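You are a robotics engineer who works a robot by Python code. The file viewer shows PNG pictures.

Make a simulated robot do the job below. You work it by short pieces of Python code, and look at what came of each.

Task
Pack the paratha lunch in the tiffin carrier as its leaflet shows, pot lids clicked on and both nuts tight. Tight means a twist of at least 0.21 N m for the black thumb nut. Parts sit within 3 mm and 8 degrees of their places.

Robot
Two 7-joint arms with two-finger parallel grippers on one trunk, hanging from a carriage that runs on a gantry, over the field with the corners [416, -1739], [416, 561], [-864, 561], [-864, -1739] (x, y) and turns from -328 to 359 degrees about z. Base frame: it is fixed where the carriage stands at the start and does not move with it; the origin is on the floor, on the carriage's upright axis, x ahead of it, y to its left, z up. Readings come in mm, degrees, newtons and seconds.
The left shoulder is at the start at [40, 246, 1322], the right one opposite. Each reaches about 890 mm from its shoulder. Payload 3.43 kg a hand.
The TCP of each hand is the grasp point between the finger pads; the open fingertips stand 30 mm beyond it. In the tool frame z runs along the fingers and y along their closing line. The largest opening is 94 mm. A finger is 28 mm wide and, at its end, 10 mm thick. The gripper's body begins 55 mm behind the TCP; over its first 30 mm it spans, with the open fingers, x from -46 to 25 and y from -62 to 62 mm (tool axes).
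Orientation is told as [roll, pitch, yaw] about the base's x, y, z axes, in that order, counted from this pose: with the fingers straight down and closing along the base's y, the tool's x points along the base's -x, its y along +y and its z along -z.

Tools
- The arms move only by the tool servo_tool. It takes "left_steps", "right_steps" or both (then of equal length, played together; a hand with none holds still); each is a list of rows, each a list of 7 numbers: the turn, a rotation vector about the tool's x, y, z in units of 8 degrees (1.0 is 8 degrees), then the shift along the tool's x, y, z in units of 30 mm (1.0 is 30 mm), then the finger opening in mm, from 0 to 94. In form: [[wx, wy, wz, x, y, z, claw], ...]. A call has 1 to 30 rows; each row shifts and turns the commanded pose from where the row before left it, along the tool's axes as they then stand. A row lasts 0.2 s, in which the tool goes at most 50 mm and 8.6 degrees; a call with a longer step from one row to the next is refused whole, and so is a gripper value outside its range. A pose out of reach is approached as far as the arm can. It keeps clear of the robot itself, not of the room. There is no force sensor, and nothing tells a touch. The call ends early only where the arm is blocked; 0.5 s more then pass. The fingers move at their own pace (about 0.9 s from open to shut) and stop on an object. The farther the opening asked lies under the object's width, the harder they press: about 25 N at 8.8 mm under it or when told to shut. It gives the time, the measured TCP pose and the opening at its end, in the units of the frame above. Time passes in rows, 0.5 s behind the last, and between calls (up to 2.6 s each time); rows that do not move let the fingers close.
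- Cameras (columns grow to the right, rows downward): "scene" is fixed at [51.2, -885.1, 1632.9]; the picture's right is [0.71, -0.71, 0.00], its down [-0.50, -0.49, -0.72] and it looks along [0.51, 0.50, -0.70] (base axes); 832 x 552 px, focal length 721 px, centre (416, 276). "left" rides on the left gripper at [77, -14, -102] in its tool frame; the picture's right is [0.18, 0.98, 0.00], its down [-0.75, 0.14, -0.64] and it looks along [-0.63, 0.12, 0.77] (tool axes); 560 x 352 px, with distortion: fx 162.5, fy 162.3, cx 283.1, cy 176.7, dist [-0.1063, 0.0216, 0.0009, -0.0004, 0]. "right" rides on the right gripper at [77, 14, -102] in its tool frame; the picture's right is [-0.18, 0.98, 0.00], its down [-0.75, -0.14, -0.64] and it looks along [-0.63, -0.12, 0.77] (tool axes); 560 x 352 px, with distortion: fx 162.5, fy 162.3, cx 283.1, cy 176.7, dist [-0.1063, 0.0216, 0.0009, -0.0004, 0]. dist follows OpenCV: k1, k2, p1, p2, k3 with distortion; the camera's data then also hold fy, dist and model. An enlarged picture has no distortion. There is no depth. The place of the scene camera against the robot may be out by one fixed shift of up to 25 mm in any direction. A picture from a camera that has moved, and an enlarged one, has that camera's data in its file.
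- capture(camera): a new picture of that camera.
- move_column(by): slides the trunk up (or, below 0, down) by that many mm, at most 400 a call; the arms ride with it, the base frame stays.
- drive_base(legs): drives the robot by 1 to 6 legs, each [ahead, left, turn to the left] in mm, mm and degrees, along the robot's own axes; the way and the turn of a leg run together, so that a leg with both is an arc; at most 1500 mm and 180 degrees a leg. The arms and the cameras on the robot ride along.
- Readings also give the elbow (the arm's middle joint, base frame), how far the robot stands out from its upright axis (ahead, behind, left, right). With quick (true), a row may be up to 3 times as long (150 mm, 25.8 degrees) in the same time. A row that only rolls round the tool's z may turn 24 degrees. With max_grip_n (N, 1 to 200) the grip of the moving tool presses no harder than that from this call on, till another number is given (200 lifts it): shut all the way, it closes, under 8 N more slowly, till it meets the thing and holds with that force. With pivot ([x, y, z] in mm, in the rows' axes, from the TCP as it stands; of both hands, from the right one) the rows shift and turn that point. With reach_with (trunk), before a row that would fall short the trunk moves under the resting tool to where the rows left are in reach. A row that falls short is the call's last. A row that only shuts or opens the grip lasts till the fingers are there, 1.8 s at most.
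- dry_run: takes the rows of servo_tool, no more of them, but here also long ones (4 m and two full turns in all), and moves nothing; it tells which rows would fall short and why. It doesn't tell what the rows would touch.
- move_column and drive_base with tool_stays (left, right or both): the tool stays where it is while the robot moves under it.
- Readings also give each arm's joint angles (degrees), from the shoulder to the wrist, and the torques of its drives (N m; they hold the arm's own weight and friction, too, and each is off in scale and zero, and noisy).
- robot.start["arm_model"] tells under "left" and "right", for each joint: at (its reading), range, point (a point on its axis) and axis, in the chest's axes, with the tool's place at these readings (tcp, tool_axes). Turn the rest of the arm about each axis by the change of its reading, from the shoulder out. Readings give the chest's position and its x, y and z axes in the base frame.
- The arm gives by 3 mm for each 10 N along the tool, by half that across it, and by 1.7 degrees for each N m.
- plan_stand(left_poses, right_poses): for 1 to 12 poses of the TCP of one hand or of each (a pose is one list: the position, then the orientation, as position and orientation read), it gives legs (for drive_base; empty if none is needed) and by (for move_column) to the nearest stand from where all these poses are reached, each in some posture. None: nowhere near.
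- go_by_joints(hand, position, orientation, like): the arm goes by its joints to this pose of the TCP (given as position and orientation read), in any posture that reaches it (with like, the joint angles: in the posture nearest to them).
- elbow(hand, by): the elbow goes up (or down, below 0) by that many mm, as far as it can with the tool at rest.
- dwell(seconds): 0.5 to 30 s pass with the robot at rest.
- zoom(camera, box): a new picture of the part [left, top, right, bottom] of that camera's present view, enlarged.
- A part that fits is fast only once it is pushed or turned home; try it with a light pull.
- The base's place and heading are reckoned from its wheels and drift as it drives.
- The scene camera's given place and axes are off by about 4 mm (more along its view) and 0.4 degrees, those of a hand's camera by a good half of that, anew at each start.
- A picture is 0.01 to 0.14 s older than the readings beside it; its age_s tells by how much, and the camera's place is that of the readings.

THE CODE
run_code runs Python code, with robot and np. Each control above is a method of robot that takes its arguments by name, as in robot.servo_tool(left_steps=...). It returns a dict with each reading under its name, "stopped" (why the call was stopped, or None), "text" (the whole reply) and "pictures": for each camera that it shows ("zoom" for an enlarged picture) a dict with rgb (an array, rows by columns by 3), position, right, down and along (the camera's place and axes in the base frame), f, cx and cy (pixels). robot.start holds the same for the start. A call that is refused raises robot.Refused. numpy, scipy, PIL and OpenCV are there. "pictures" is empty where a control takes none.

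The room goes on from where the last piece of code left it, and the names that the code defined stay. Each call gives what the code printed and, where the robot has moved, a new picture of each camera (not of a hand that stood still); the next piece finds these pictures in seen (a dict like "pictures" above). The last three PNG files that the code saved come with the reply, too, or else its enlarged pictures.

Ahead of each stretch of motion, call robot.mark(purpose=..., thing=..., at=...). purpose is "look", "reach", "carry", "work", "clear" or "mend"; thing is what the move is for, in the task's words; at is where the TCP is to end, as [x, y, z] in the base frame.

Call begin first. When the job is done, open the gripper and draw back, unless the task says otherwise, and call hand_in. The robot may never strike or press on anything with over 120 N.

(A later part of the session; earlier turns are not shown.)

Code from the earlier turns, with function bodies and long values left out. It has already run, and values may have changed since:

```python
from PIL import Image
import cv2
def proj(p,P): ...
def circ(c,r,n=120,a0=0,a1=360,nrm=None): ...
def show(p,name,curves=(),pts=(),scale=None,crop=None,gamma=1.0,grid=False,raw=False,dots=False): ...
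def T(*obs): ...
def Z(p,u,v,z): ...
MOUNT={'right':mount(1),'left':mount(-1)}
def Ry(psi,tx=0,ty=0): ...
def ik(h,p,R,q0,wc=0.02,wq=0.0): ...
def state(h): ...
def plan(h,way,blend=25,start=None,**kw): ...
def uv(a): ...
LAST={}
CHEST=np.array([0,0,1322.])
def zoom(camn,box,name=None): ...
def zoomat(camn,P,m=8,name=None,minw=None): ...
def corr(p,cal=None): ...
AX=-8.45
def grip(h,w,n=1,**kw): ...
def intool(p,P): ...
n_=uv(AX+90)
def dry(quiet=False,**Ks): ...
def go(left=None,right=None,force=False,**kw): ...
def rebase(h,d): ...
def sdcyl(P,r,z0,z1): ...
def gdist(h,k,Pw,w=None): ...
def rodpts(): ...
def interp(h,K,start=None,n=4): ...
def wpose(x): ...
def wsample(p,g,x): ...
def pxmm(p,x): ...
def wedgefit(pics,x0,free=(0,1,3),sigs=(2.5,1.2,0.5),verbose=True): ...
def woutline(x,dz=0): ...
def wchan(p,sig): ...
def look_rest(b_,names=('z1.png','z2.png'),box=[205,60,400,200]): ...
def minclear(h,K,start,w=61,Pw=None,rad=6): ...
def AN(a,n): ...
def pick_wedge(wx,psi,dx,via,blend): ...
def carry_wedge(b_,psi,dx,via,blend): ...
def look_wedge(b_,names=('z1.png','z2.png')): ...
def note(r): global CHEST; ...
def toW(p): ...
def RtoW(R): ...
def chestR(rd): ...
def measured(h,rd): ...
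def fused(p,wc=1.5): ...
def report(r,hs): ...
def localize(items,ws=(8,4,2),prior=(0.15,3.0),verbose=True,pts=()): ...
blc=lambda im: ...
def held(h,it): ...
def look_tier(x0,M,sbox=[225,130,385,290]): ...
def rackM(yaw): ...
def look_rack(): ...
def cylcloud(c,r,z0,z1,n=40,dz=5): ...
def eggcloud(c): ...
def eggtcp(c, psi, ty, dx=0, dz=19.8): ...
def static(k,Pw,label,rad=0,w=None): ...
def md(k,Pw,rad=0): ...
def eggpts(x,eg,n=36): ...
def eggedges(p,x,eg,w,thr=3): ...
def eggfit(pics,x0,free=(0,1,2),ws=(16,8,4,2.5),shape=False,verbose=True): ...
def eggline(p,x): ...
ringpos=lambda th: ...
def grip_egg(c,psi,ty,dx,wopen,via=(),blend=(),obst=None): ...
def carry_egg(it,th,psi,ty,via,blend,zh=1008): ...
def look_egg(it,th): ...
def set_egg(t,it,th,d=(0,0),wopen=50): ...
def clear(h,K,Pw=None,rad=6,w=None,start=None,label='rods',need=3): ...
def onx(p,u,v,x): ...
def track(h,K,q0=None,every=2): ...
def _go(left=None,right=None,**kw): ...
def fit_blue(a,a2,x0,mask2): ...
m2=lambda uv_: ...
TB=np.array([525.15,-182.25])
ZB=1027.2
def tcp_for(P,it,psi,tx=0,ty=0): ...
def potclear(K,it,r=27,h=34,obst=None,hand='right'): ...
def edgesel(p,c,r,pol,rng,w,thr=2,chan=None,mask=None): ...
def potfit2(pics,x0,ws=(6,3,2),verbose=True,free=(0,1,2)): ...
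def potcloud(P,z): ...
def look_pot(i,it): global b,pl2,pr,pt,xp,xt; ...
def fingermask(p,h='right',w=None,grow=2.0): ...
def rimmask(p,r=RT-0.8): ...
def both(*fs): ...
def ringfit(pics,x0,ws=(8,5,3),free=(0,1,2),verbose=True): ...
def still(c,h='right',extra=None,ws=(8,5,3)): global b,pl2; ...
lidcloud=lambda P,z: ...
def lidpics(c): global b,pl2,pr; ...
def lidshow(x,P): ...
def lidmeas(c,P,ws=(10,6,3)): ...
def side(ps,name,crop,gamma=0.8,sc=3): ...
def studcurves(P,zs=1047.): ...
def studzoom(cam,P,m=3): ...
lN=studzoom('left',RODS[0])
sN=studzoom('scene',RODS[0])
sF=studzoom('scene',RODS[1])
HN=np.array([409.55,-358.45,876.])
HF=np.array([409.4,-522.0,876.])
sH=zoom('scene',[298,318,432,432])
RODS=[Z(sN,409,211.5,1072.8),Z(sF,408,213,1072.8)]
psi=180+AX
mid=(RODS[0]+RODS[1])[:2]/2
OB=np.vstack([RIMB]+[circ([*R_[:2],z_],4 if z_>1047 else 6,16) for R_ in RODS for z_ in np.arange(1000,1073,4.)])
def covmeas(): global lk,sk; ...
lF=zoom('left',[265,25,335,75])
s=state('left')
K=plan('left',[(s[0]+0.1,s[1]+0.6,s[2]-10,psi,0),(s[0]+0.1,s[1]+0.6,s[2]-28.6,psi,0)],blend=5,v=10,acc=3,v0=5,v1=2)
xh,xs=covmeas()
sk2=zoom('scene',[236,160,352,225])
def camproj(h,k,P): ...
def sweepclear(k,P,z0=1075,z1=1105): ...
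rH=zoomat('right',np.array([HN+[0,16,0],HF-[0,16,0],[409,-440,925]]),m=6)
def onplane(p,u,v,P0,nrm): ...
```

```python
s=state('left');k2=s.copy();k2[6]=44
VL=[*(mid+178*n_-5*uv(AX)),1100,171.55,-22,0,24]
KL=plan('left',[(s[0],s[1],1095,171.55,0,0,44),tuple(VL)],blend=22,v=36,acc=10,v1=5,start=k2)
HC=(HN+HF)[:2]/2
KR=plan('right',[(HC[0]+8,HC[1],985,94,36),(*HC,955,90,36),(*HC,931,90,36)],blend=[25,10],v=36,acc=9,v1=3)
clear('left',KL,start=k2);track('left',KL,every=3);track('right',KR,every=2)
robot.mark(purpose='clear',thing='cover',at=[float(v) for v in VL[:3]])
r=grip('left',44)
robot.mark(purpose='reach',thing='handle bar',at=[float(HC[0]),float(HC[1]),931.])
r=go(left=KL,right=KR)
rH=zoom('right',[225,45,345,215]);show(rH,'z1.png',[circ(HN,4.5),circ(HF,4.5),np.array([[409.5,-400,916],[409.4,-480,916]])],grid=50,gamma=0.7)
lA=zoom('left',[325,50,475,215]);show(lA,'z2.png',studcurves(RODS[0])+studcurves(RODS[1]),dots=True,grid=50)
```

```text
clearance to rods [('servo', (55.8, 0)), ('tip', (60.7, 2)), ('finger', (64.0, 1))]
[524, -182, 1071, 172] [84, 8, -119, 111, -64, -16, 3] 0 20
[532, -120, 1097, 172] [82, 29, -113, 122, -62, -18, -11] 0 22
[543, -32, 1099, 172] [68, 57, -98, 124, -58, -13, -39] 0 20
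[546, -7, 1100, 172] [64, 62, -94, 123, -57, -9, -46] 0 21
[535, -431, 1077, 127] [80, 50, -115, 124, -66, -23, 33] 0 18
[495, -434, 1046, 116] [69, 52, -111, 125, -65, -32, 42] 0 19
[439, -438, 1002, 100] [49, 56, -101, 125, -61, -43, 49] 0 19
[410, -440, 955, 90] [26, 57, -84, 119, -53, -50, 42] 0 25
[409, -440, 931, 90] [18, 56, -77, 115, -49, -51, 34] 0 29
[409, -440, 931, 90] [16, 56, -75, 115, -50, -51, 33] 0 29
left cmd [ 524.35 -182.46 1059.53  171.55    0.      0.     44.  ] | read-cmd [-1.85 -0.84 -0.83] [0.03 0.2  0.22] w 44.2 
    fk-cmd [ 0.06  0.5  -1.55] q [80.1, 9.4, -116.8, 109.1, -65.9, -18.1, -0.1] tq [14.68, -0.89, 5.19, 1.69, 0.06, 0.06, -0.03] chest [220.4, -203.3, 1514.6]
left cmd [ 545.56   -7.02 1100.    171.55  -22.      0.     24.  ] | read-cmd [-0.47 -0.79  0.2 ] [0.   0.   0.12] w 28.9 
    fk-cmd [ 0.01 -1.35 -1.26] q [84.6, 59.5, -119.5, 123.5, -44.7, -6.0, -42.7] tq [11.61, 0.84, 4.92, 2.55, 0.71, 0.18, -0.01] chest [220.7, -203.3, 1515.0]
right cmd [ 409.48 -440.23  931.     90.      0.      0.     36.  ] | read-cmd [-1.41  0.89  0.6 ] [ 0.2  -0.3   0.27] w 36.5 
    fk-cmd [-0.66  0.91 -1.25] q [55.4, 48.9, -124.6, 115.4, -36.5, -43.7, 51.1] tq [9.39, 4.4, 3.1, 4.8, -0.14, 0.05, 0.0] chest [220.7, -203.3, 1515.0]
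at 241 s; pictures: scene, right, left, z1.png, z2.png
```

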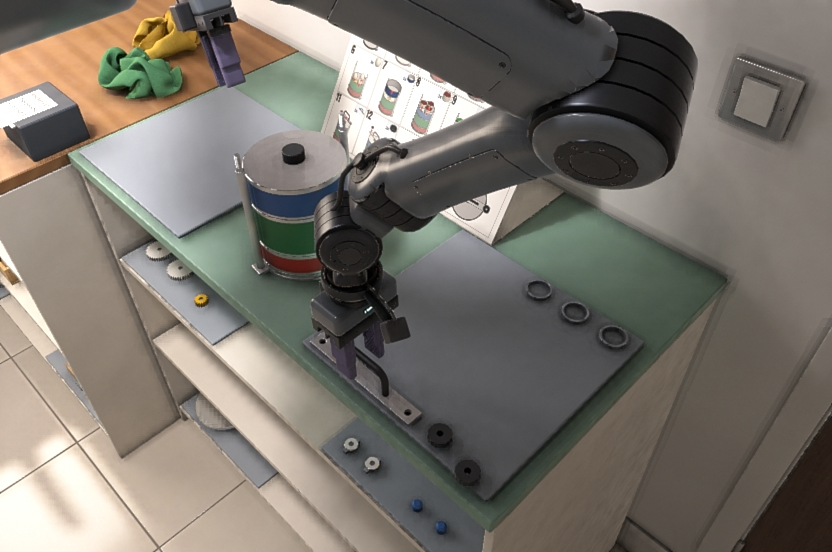

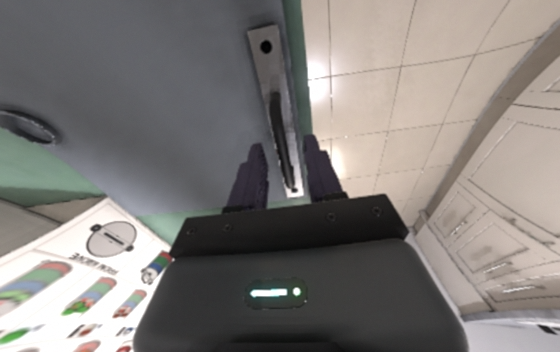

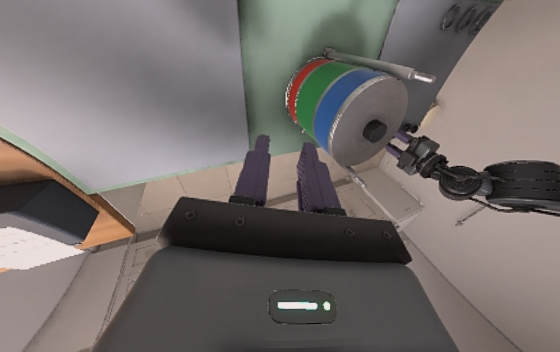

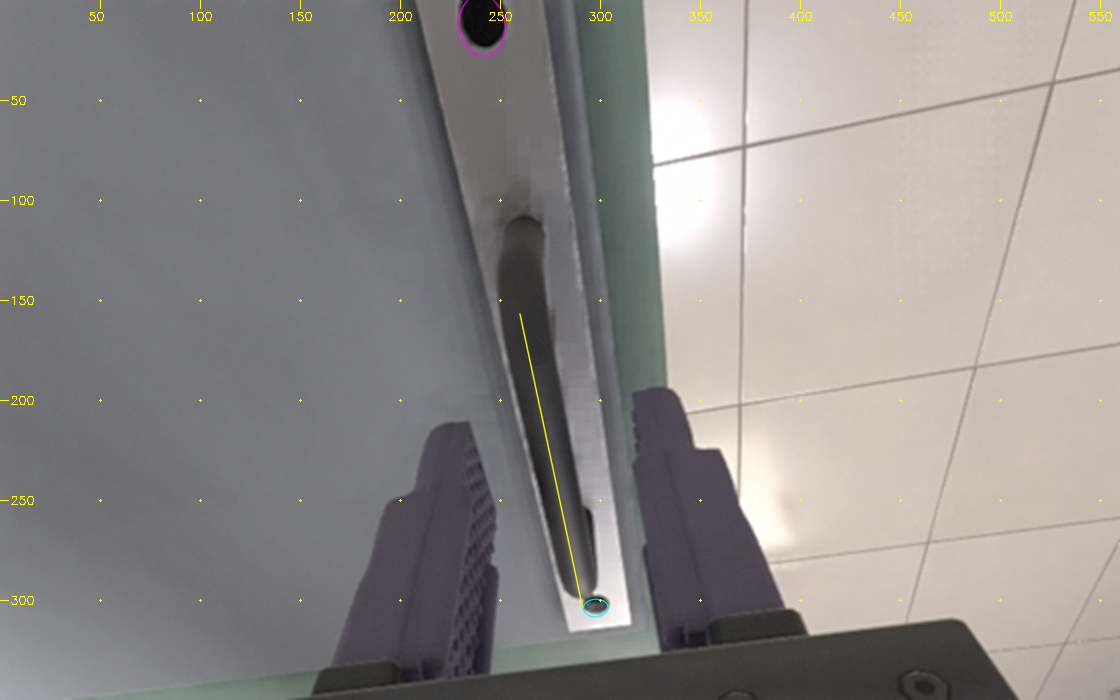

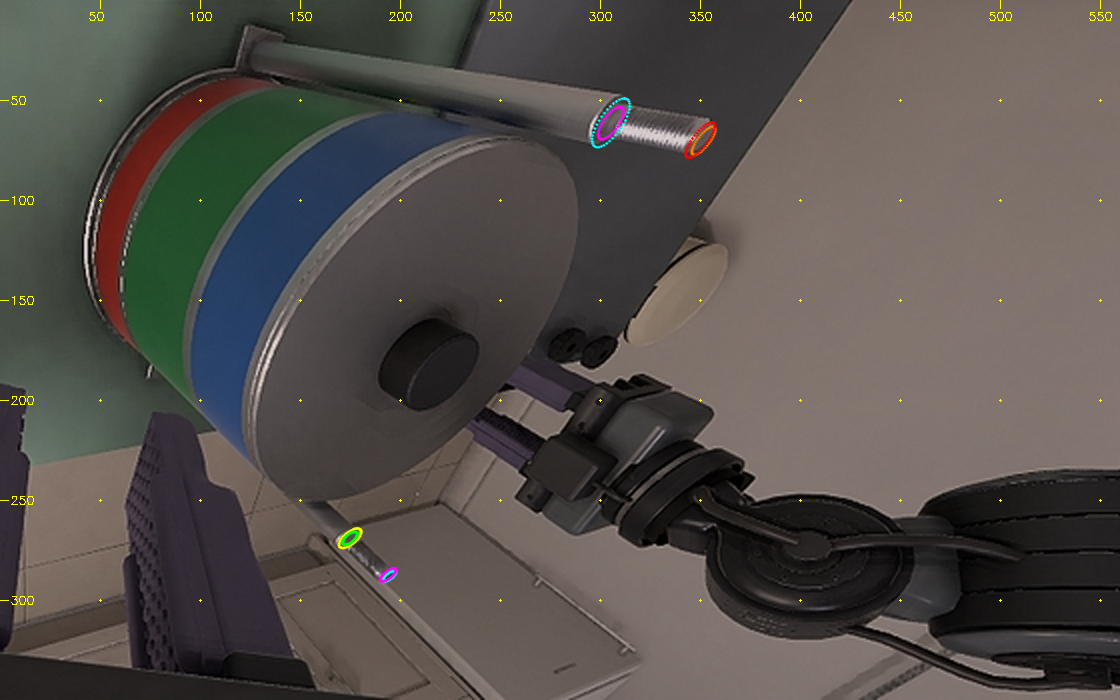

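```python
r=grip('right',0,max_grip_n=200)
rH=zoom('right',[225,15,345,215]);rh=zoom('right',[232,18,302,78]);sH=zoom('scene',[298,318,432,432])
show(rH,'z1.png',[circ(HN,4.5),circ(HF,4.5)],grid=50,gamma=0.7,dots=True);show(rh,'z2.png',[circ(HF,4.5),circ(HF-[0,0,5],4.5)],grid=50,gamma=0.7,dots=True);show(sH,'z3.png',[circ(HN,4.5),circ(HF,4.5)],grid=50,gamma=0.7,dots=True)
```

```text
right cmd [ 409.48 -440.23  931.     90.      0.      0.      0.  ] | read-cmd [-1.31  0.79  0.6 ] [ 0.2  -0.3   0.17] w 8.9 
    fk-cmd [-0.11  1.07 -1.04] q [55.4, 48.9, -124.5, 115.4, -36.6, -43.7, 51.2] tq [8.81, 4.37, 2.81, 4.68, -0.08, 0.11, 0.01] chest [220.7, -203.3, 1515.0]
at 242 s; pictures: scene, right, left, z1.png, z2.png, z3.png
```

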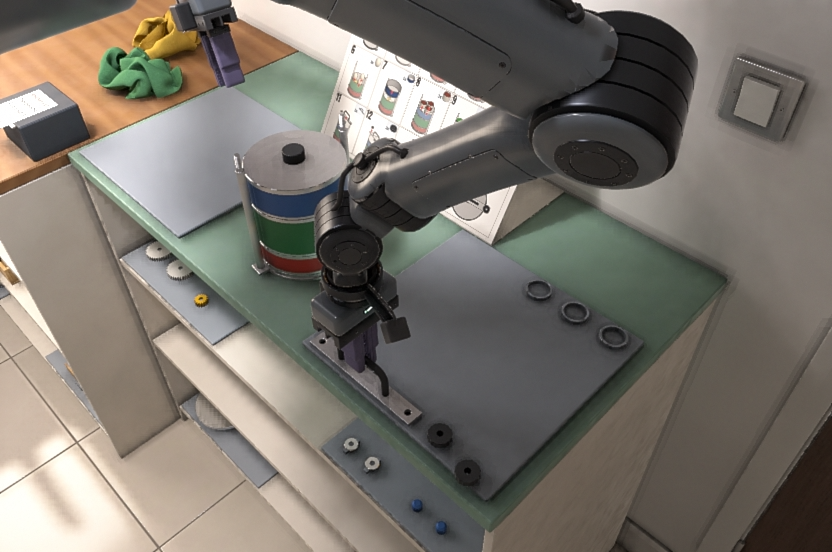

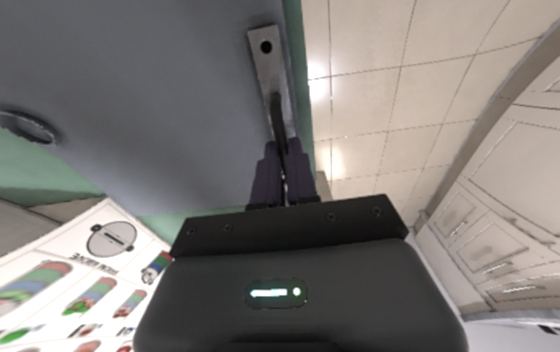

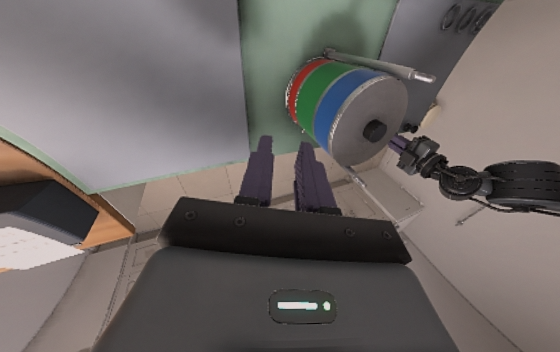

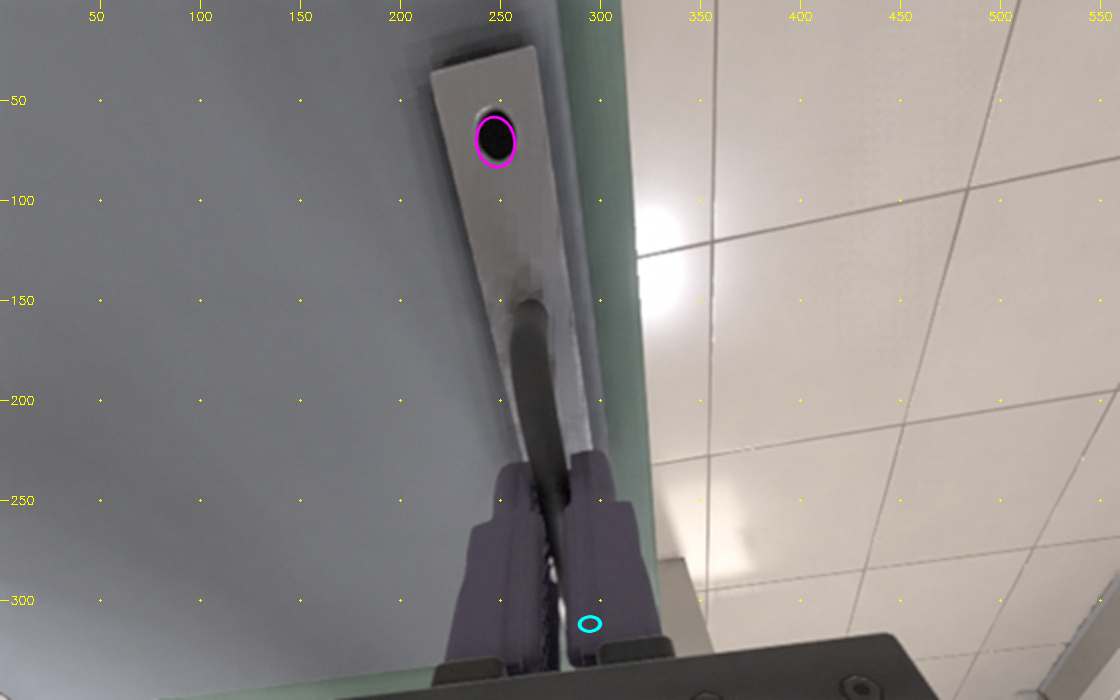

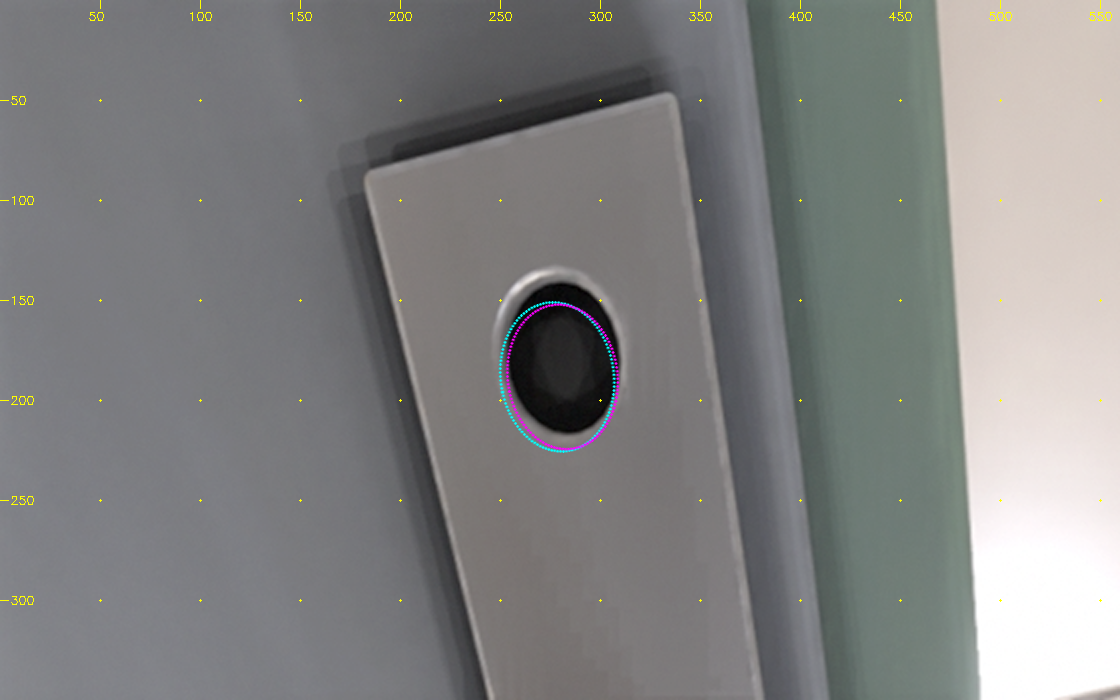

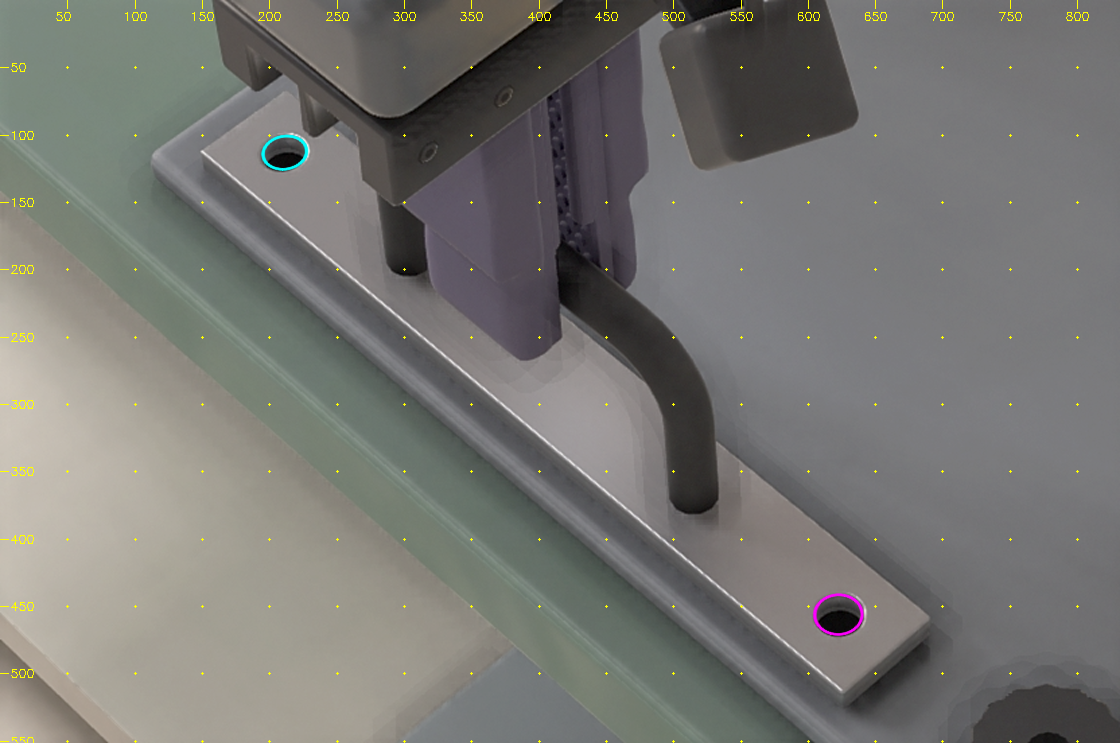

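```python
hF=intool(rh,Z(rh,282,178.5,871.1));print(hF)
pos,R=corr(rh)['tool'];dv=(HN-HF)@R;hN=hF+dv;print(hN)
ith=(hF+hN)/2;yawoff=np.degrees(np.arctan2((hF-hN)[1],(hF-hN)[0]));print('yaw of bar in tool',yawoff)
AXR=np.degrees(np.arctan2(*(RODS[1]-RODS[0])[1::-1]));psi=180+AXR+yawoff
t=tcp_for([*mid,1072.8+5.5],ith,psi);print(t,psi,t+Ry(psi)@hF-RODS[1],t+Ry(psi)@hN-RODS[0])
s=state('right')
K=plan('right',[(s[0]+6,s[1],985,90,0),(535,-375,1130,135,0),(*(t[:2]-60*n_+4*uv(AX)),1158,psi,0),(t[0],t[1],1157,psi,0),(*t,psi,0)],blend=[35,60,30,14],v=42,acc=9,v0=7,v1=3)
print(np.round(K).astype(int));track('right',K,every=2)
BAR=np.array([[x_,y_,z_] for x_ in np.linspace(-95,95,20) for y_ in(-12,12) for z_ in (0,)])+ith
best=1e9
for k in interp('right',K,None):
    P=k[:3]+BAR@Ry(*k[3:6]).T;d=np.linalg.norm(P[:,None]-OB[None,::3],axis=2).min();best=min(best,d)
print('bar clearance',best);print(dry(right=K))
```

```text
[83.65  0.66 59.48]
[-79.9    0.05  59.8 ]
yaw of bar in tool 0.21346855369588288
[ 522.54 -183.2  1137.94] 171.65405163885464 [ 0.09 -0.01  5.66] [-0.09  0.01  5.34]
[[ 411 -440  942   90    0    0    0]
 [ 413 -440  961   90    0    0    0]
 [ 421 -437  986   92    0    0    0]
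 [ 439 -428 1013   99    0    0    0]
 [ 460 -416 1038  107    0    0    0]
 [ 481 -405 1064  115    0    0    0]
 [ 502 -393 1090  122    0    0    0]
 [ 520 -380 1113  130    0    0    0]
 [ 529 -360 1129  138    0    0    0]
 [ 530 -335 1139  146    0    0    0]
 [ 526 -306 1145  154    0    0    0]
 [ 522 -278 1151  162    0    0    0]
 [ 519 -246 1156  170    0    0    0]
 [ 520 -215 1158  172    0    0    0]
 [ 522 -192 1156  172    0    0    0]
 [ 523 -183 1145  172    0    0    0]
 [ 523 -183 1138  172    0    0    0]]
[411, -440, 942, 90] [24, 57, -83, 117, -50, -50, 39] 0 27
[421, -437, 986, 92] [39, 57, -94, 124, -59, -47, 52] 0 20
[460, -416, 1038, 107] [65, 50, -112, 128, -65, -37, 57] 0 16
[502, -393, 1090, 122] [83, 42, -119, 130, -67, -25, 52] 0 14
[529, -360, 1129, 138] [93, 34, -120, 130, -66, -15, 43] 0 14
[526, -306, 1145, 154] [97, 22, -120, 128, -64, -11, 37] 0 16
[519, -246, 1156, 170] [100, 10, -119, 124, -62, -6, 30] 0 20
[522, -192, 1156, 172] [100, 1, -117, 117, -62, -3, 31] 0 22
[523, -183, 1138, 172] [96, 0, -117, 114, -63, -5, 29] 0 21
[523, -183, 1138, 172] [96, 0, -117, 114, -63, -5, 29] 0 21
bar clearance 10.434601545822028
every row is in reach
True
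at 242 s; pictures: scene
```

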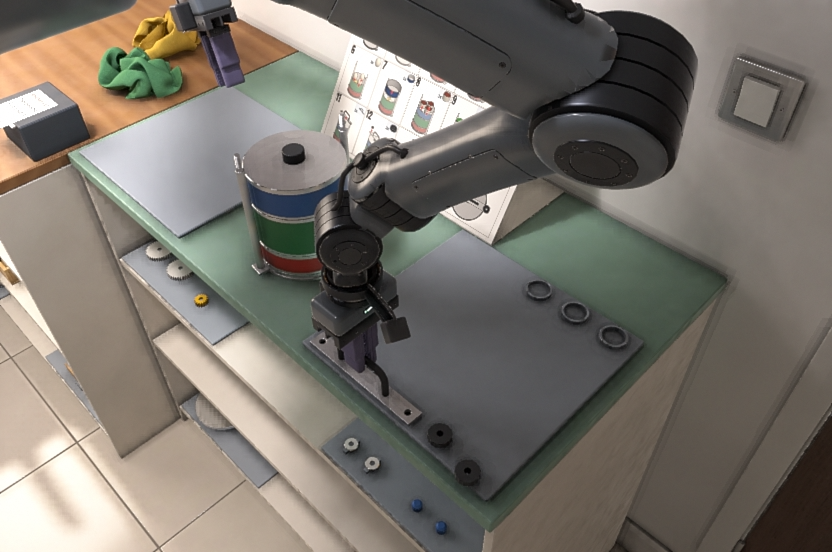

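```python
robot.mark(purpose='carry',thing='handle bar',at=[float(t[0]),float(t[1]),1107.])
r=go(right=K)
def barcurves(N,F,up=np.array([0,0,1.])):
    e=(F-N)/np.linalg.norm(F-N);w=np.cross(up,e);w/=np.linalg.norm(w);u_=np.cross(e,w);C=[]
    for dz in (0,5):
        c=[N-12.2*e-11.75*w,N-12.2*e+11.75*w,F+12.2*e+11.75*w,F+12.2*e-11.75*w,N-12.2*e-11.75*w]
        C.append(np.vstack([np.linspace(c[i],c[i+1],40 if i%2==0 else 200) for i in range(4)])+dz*u_)
    return C+[circ(N+5*u_,4.9,40),circ(F+5*u_,4.9,40)]
def barpics():
    global rh,sN,sF,lN,lF
    rh=zoom('right',[232,18,302,78])
    bz=lambda cam,P:zoomat(cam,np.vstack([circ(P+[0,0,14],20),circ(P-[0,0,12],20)]),m=1,minw=(40 if cam=='left' else 50))
    sN=bz('scene',RODS[0]);sF=bz('scene',RODS[1]);lN=bz('left',RODS[0]);lF=bz('left',RODS[1])
def tile(items,name,gamma=0.8,grid=50):
    ims=[]
    for p,cv in items:
        show(p,'tmp_.jpg',cv,dots=True,grid=grid,gamma=gamma,scale=700/p['rgb'].shape[1]);im=np.array(Image.open('tmp_.jpg'));ims.append(cv2.copyMakeBorder(im,0,470-im.shape[0],0,0,cv2.BORDER_CONSTANT))
    if len(ims)%2: ims.append(np.zeros_like(ims[0]))
    Image.fromarray(np.vstack([np.hstack(ims[i:i+2]) for i in range(0,len(ims),2)])).save(name)
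barpics();pos,R=corr(rh)['tool'];N_,F_=pos+R@hN,pos+R@hF;print(N_-RODS[0],F_-RODS[1])
cv=barcurves(N_,F_)+studcurves(RODS[0])[:2]+studcurves(RODS[1])[:2]
show(rh,'z1.png',[circ(F_,4.5),circ(RODS[1],3.1)],dots=True,grid=50,gamma=0.8);tile([(sN,cv),(sF,cv),(lN,cv),(lF,cv)],'z2.png')
```

```text
right cmd [ 522.54 -183.2  1137.94  171.65    0.      0.      0.  ] | read-cmd [-0.34  0.2   2.96] [0.24 0.27 0.02] w 8.9 
    fk-cmd [1.07 1.03 0.46] q [90.5, 2.7, -111.4, 112.6, -69.7, -7.5, 26.5] tq [15.93, 1.0, 7.28, 0.8, -0.06, -0.01, -0.04] chest [220.6, -203.3, 1515.4]
[-0.1   0.27  6.66] [0.09 0.37 6.41]
at 245 s; pictures: scene, right, z1.png, z2.png
```

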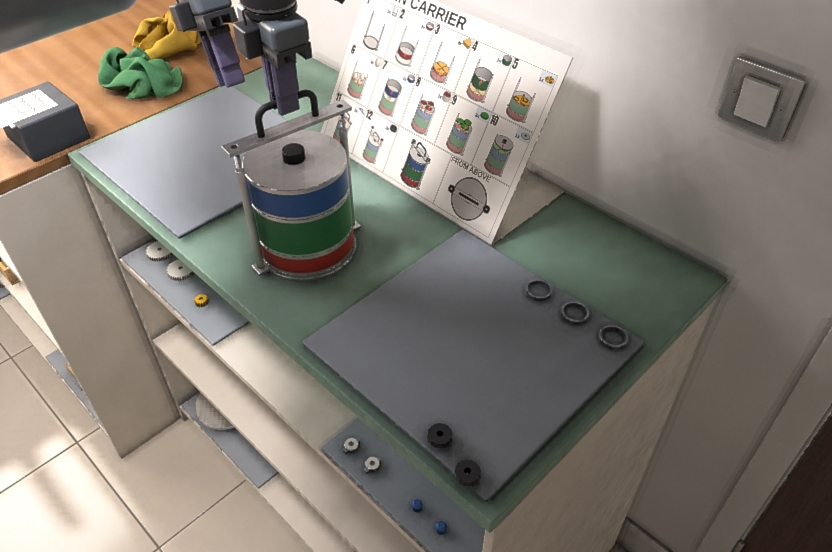

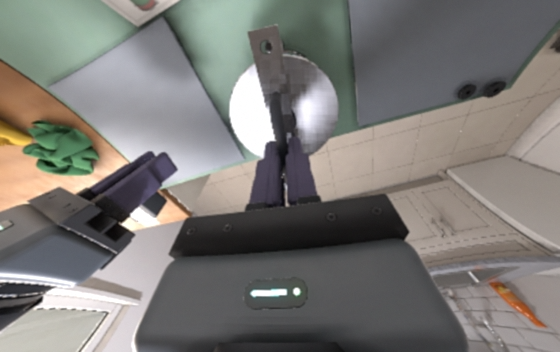

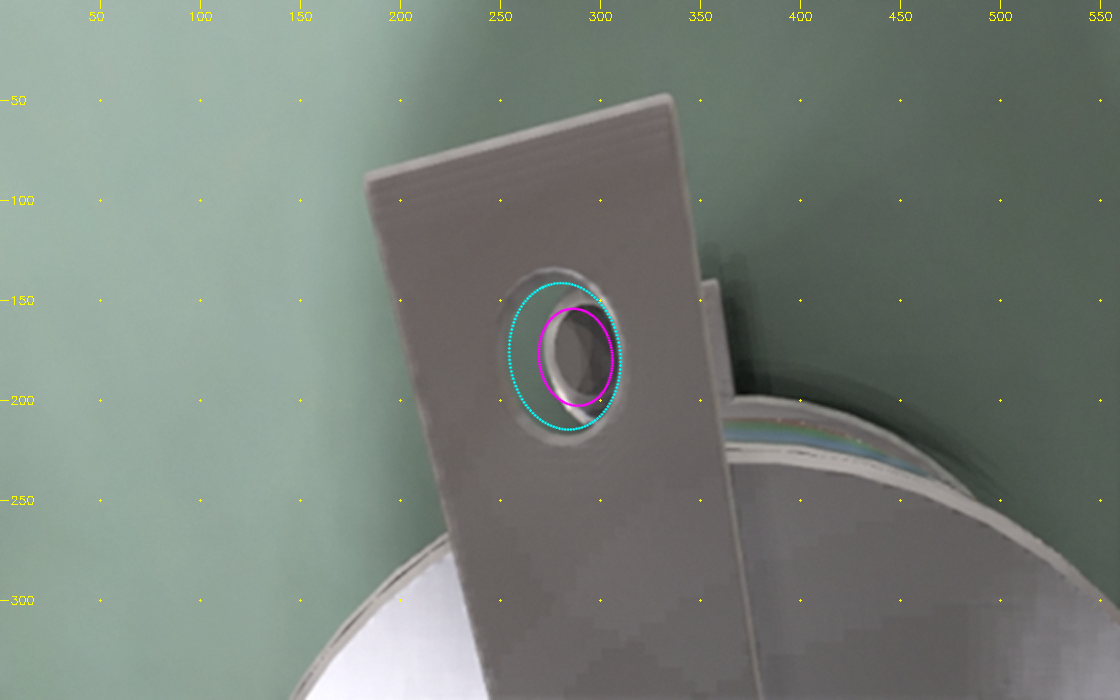

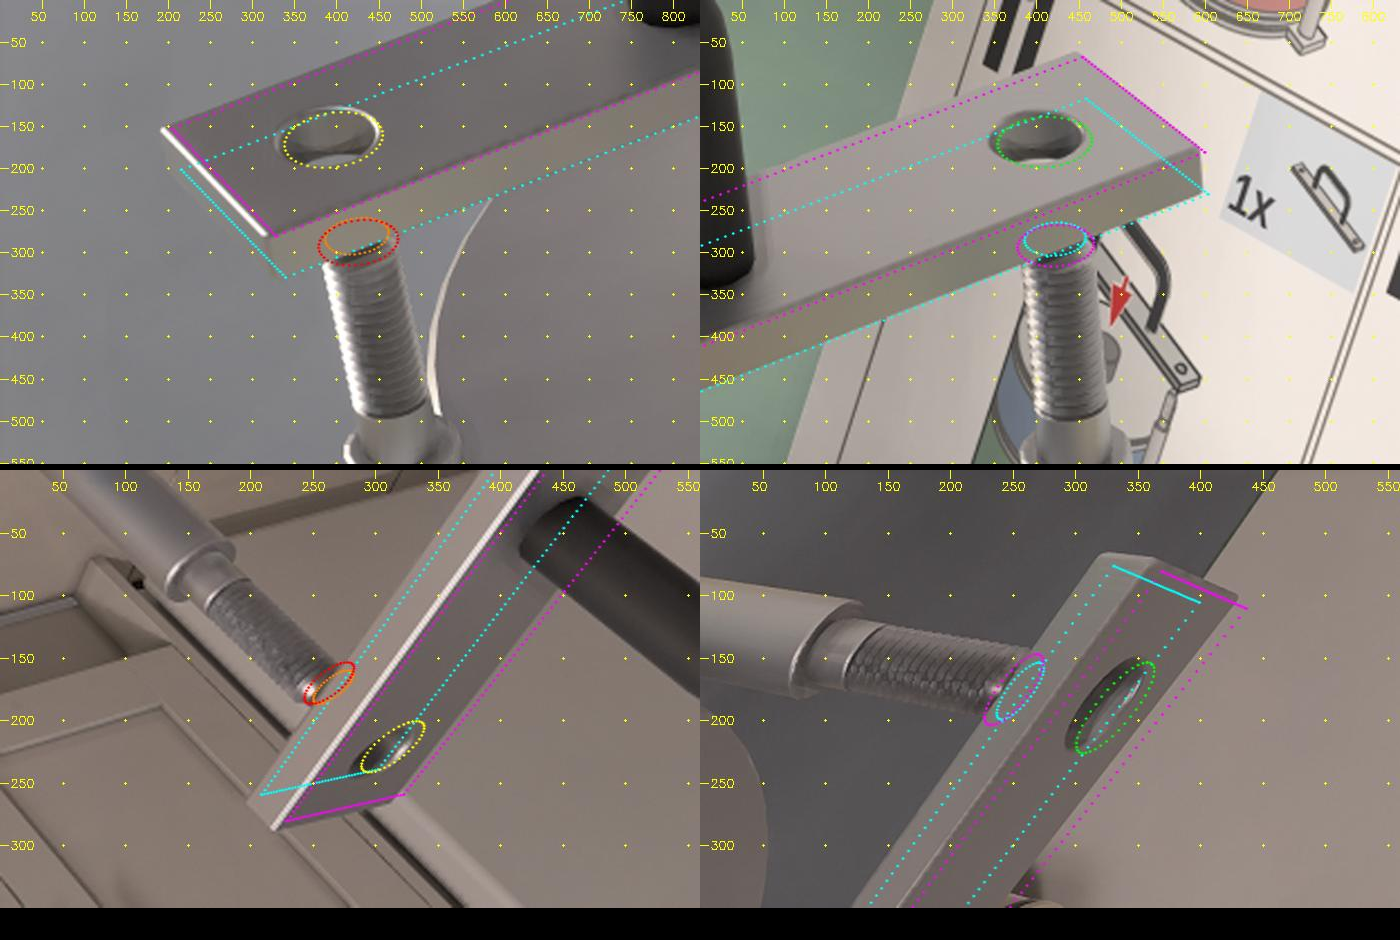

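```python
show(lN,'z1.png',studcurves(RODS[0])+[circ(N_+[0,0,5],4.9,40)],dots=True,grid=25,gamma=0.7,crop=(110,40,400,290))
show(lF,'z2.png',studcurves(RODS[1])+[circ(F_+[0,0,5],4.9,40)],dots=True,grid=25,gamma=0.7,crop=(60,70,400,260))
a_=T((sN,390.5,161.5),(lN,309,222));b_=T((sF,403,164),(lF,323,186));print(a_,b_)
print(a_[0]-RODS[0],b_[0]-RODS[1])
print('right cam: stud at',Z(rh,297,177,1072.8)-F_)
```

```text
(array([ 443.55, -170.39, 1084.37]), [0.03, 0.03]) (array([ 605.82, -193.9 , 1083.6 ]), [0.09, 0.09])
[-0.02  1.27 11.57] [ 0.69  2.08 10.8 ]
right cam: stud at [-0.44 -1.99 -6.41]
at 245 s; pictures: z1.png, z2.png
```

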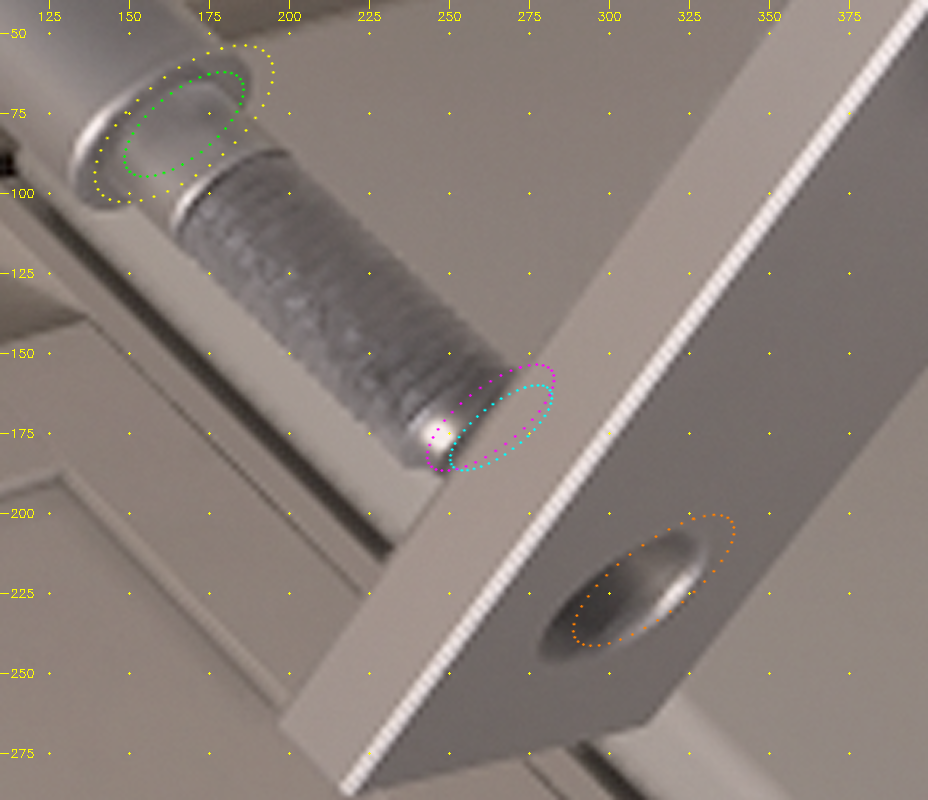

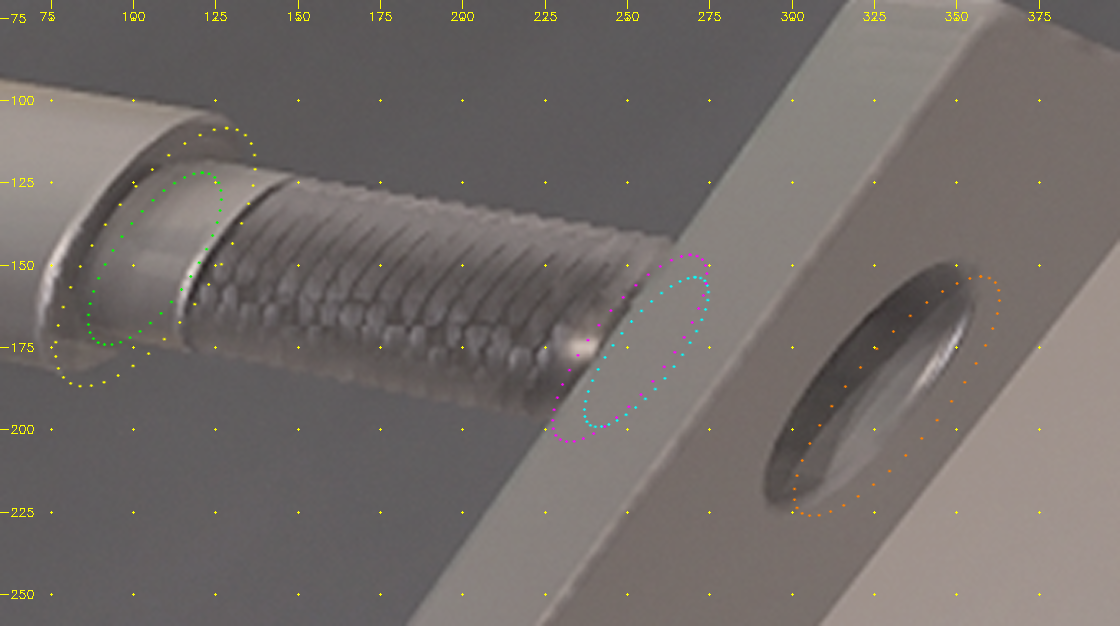

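```python
pN=proj(corr(lN),[*RODS[0][:2],1047.])[0];pF=proj(corr(lF),[*RODS[1][:2],1047.])[0];print(pN,pF)
dN=np.array([-6.5,2.0]);dF=np.array([-5.0,-5.5])
a_=T((sN,390.5,161.5),(lN,304.5-dN[0],225.5-dN[1]));b_=T((sF,403,164),(lF,324-dF[0],186.5-dF[1]));print(a_,b_)
eN=a_[0]-RODS[0];eF=b_[0]-RODS[1];print('N',eN,eN[:2]@uv(AX),eN[:2]@n_,'F',eF,eF[:2]@uv(AX),eF[:2]@n_)
show(sN,'z1.png',studcurves(RODS[0])+[circ(a_[0],5.1,40)],dots=True,grid=50,gamma=0.7);show(sF,'z2.png',studcurves(RODS[1])+[circ(b_[0],5.1,40)],dots=True,grid=50,gamma=0.7)
```

```text
[167.01  78.47] [106.39 148.47]
(array([ 443.35, -170.72, 1084.63]), [0.05, 0.05]) (array([ 605.09, -194.9 , 1084.38]), [0.03, 0.03])
N [-0.22  0.95 11.83] -0.35818008133869855 0.9046871057196058 F [-0.03  1.08 11.58] -0.19296543259449492 1.0627155811252997
at 245 s; pictures: z1.png, z2.png
```

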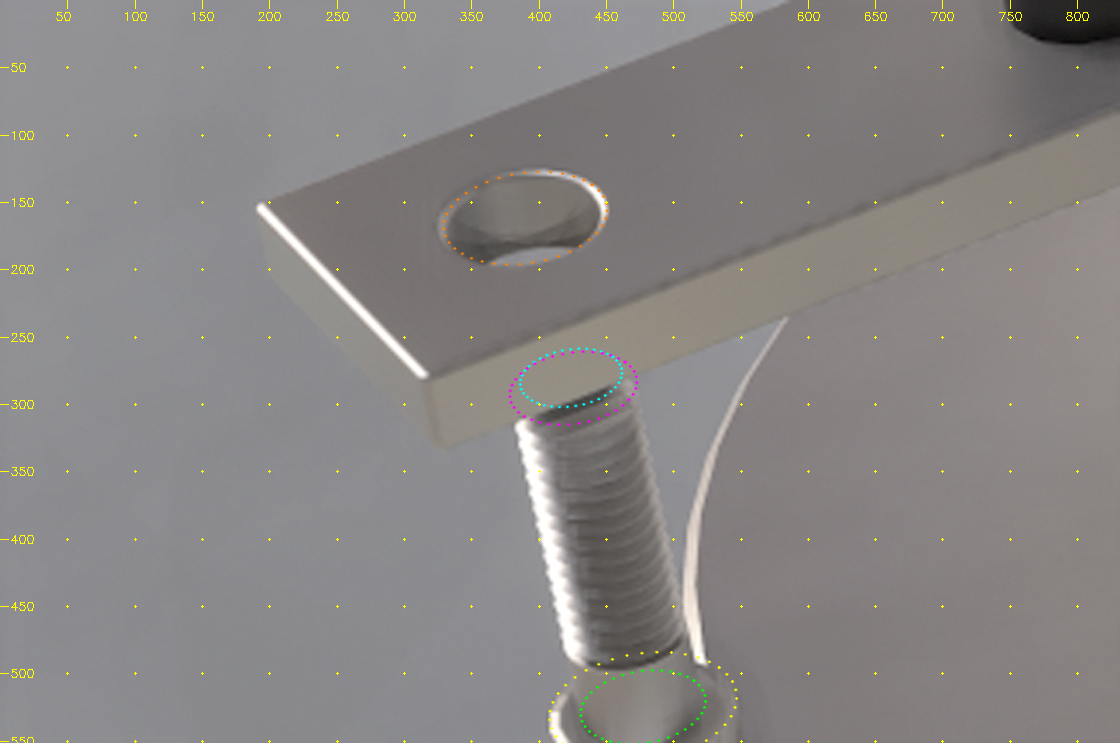

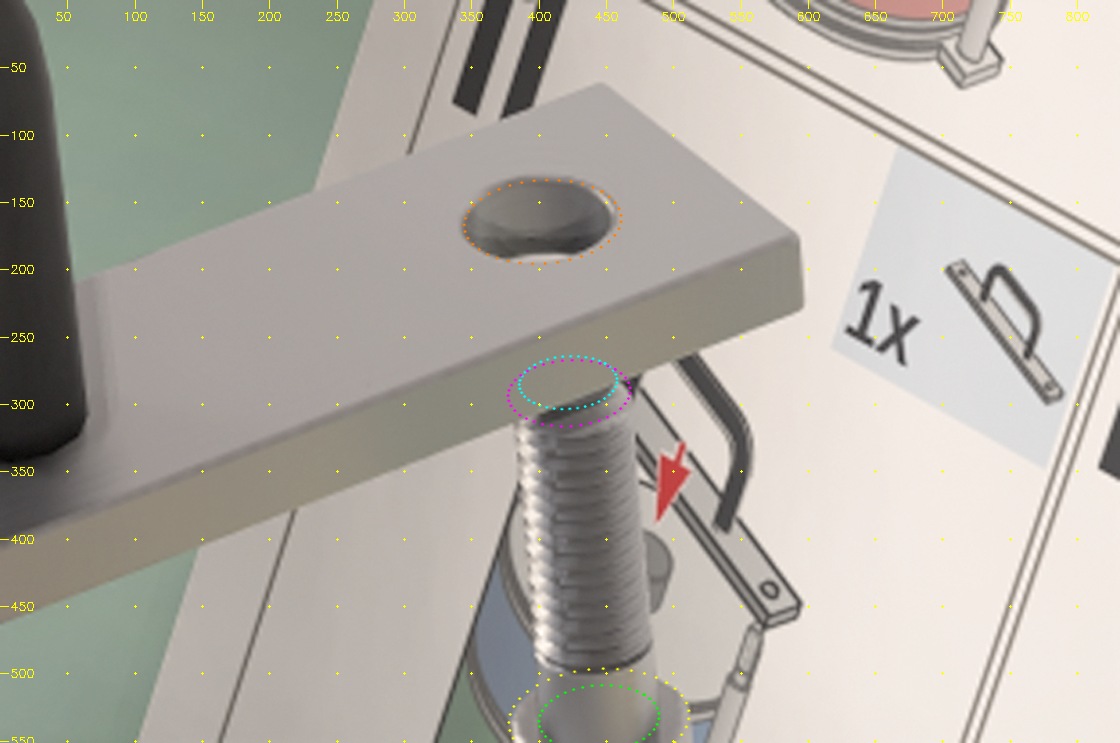

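```python
s=state('right');d=np.r_[0.2*uv(AX)-1.4*n_,0]
K=np.repeat(s[None],4,0);K[:,:3]+=d+np.array([[0,0,-2.5],[0,0,-6],[0,0,-9.5],[0,0,-13]])
r=go(right=K)
barpics();pos,R=corr(rh)['tool'];N_,F_=pos+R@hN,pos+R@hF;print(N_-RODS[0],F_-RODS[1])
cv=barcurves(N_,F_)[:2]
show(rh,'z1.png',[circ(F_,4.5)],dots=True,grid=50,gamma=0.8);tile([(sN,cv),(sF,cv),(lN,cv),(lF,cv)],'z2.png')
```

```text
right cmd [ 522.53 -184.62 1124.94  171.65    0.      0.      0.  ] | read-cmd [1.66 0.12 1.46] [0.24 0.27 0.02] w 8.9 
    fk-cmd [ 1.   -0.2  -0.81] q [89.0, 2.7, -112.8, 111.6, -68.8, -9.1, 25.5] tq [15.46, 0.56, 6.73, 0.5, -0.05, -0.01, -0.09] chest [220.7, -203.3, 1515.4]
[ 0.27 -1.25 -7.27] [ 0.45 -1.23 -7.44]
at 247 s; pictures: scene, right, z1.png, z2.png
```

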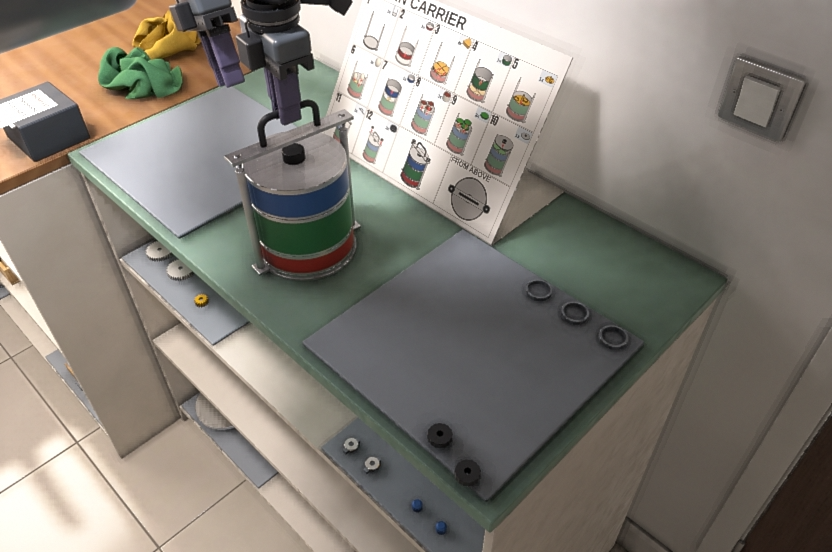

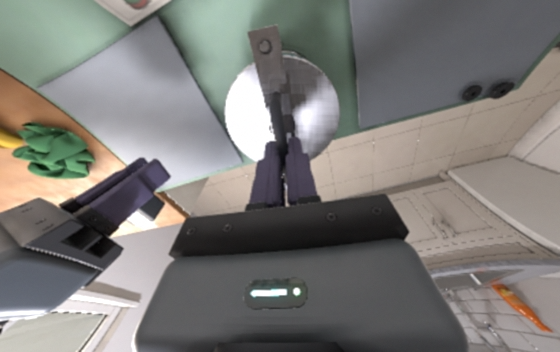

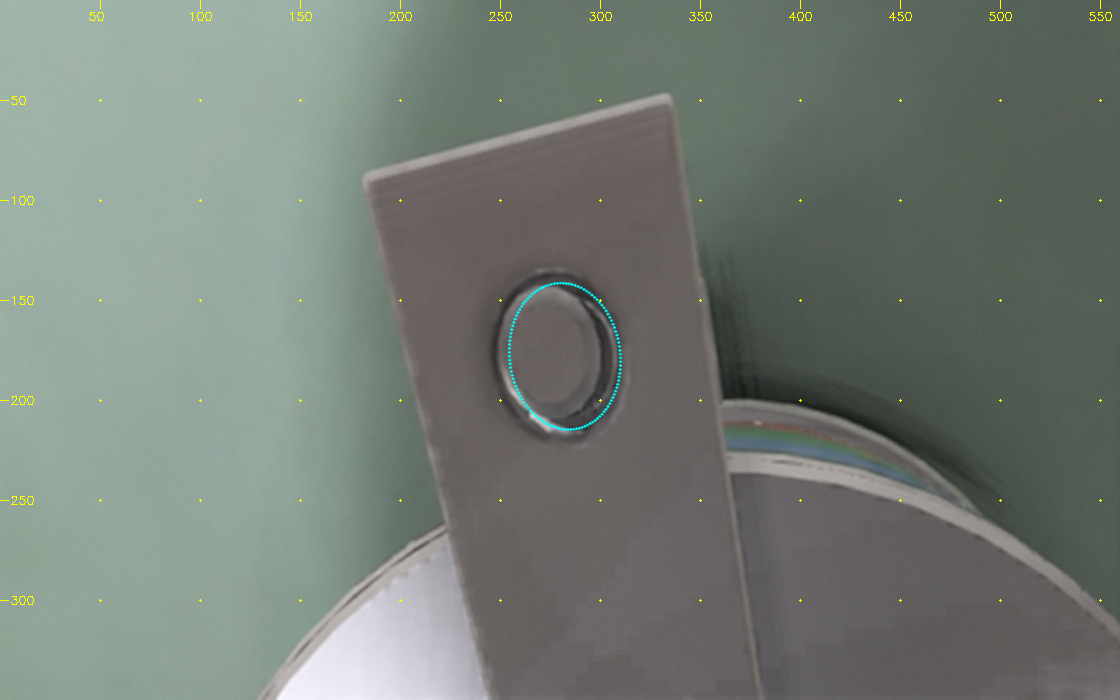

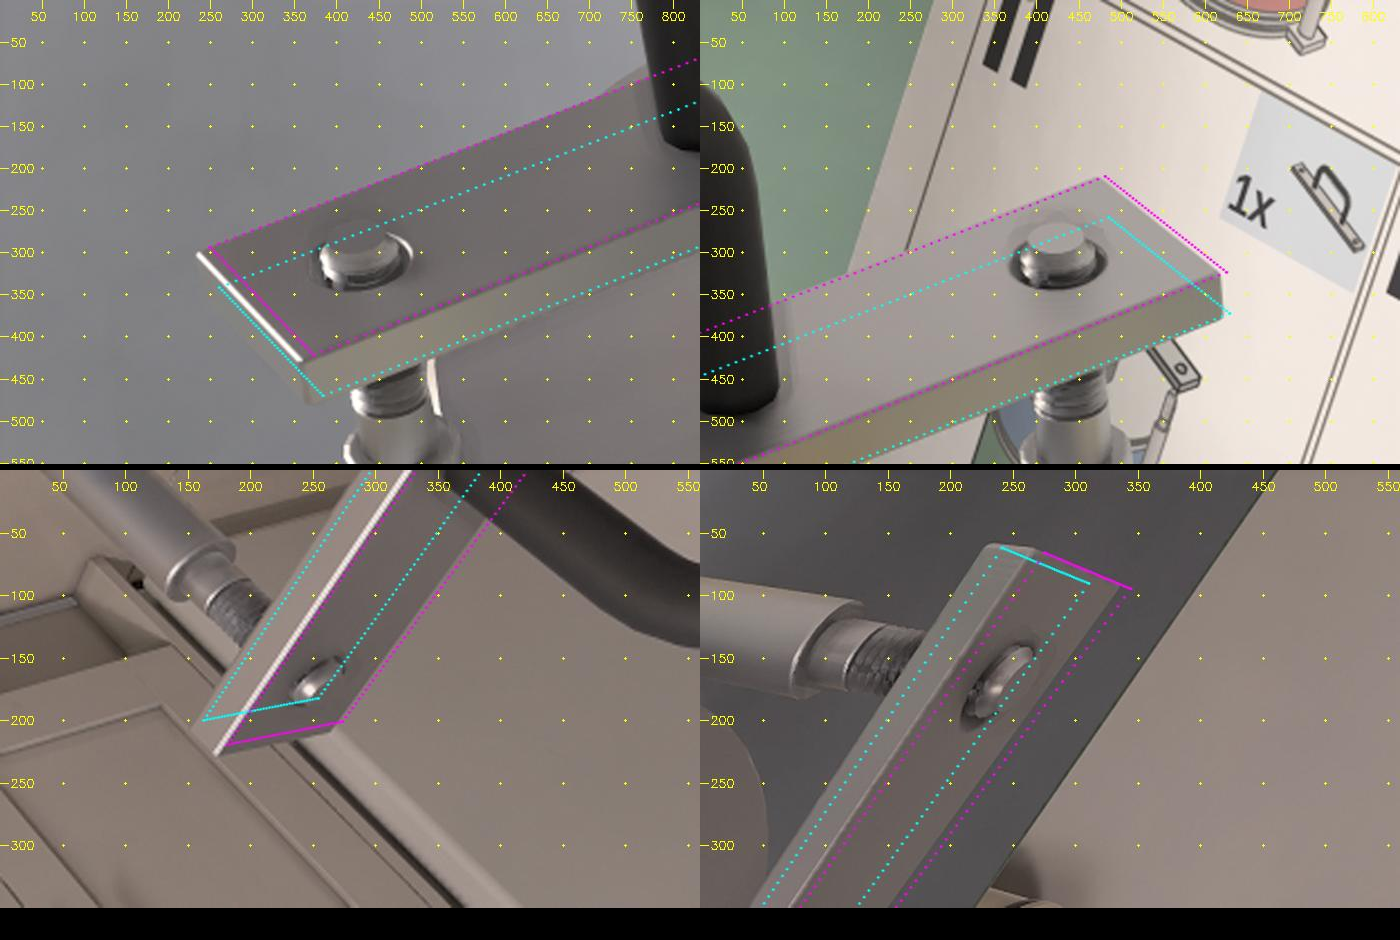

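```python
s=state('right')
K=plan('right',[(s[0],s[1],s[2]-18.8,s[3],0)],v=8,acc=3,v0=5,v1=2);print(np.round(K,1))
r=go(right=K)
def barpics(z=1060):
    global rh,sN,sF,lN,lF
    bz=lambda cam,P:zoomat(cam,np.vstack([circ([*P[:2],z+20],20),circ([*P[:2],z-16],20)]),m=1,minw=(40 if cam=='left' else 50))
    sN=bz('scene',RODS[0]);sF=bz('scene',RODS[1]);lN=bz('left',RODS[0]);lF=bz('left',RODS[1])
barpics()
cv=barcurves(np.r_[RODS[0][:2],1047],np.r_[RODS[1][:2],1047])[:2]
tile([(sN,cv),(sF,cv),(lN,cv),(lF,cv)],'z2.png')
lk=zoomat('left',circ([*mid,1045],30),m=3,minw=50);show(lk,'z1.png',gamma=0.7)
```

```text
[[ 522.5 -184.6 1119.8  171.7    0.     0.     0. ]
 [ 522.5 -184.6 1113.5  171.7    0.     0.     0. ]
 [ 522.5 -184.6 1108.8  171.7    0.     0.     0. ]
 [ 522.5 -184.6 1106.1  171.7    0.     0.     0. ]]
right cmd [ 522.53 -184.62 1106.14  171.65    0.      0.      0.  ] | read-cmd [-2.03  1.12  7.46] [ 0.08 -0.11 -0.18] w 8.9 
    fk-cmd [-1.24  0.6   7.61] q [87.6, 2.0, -113.8, 110.4, -68.2, -10.5, 25.0] tq [11.09, 0.2, 2.7, -0.37, 0.06, -0.22, 0.0] chest [220.1, -204.2, 1516.9]
at 248 s; pictures: scene, right, z2.png, z1.png
```

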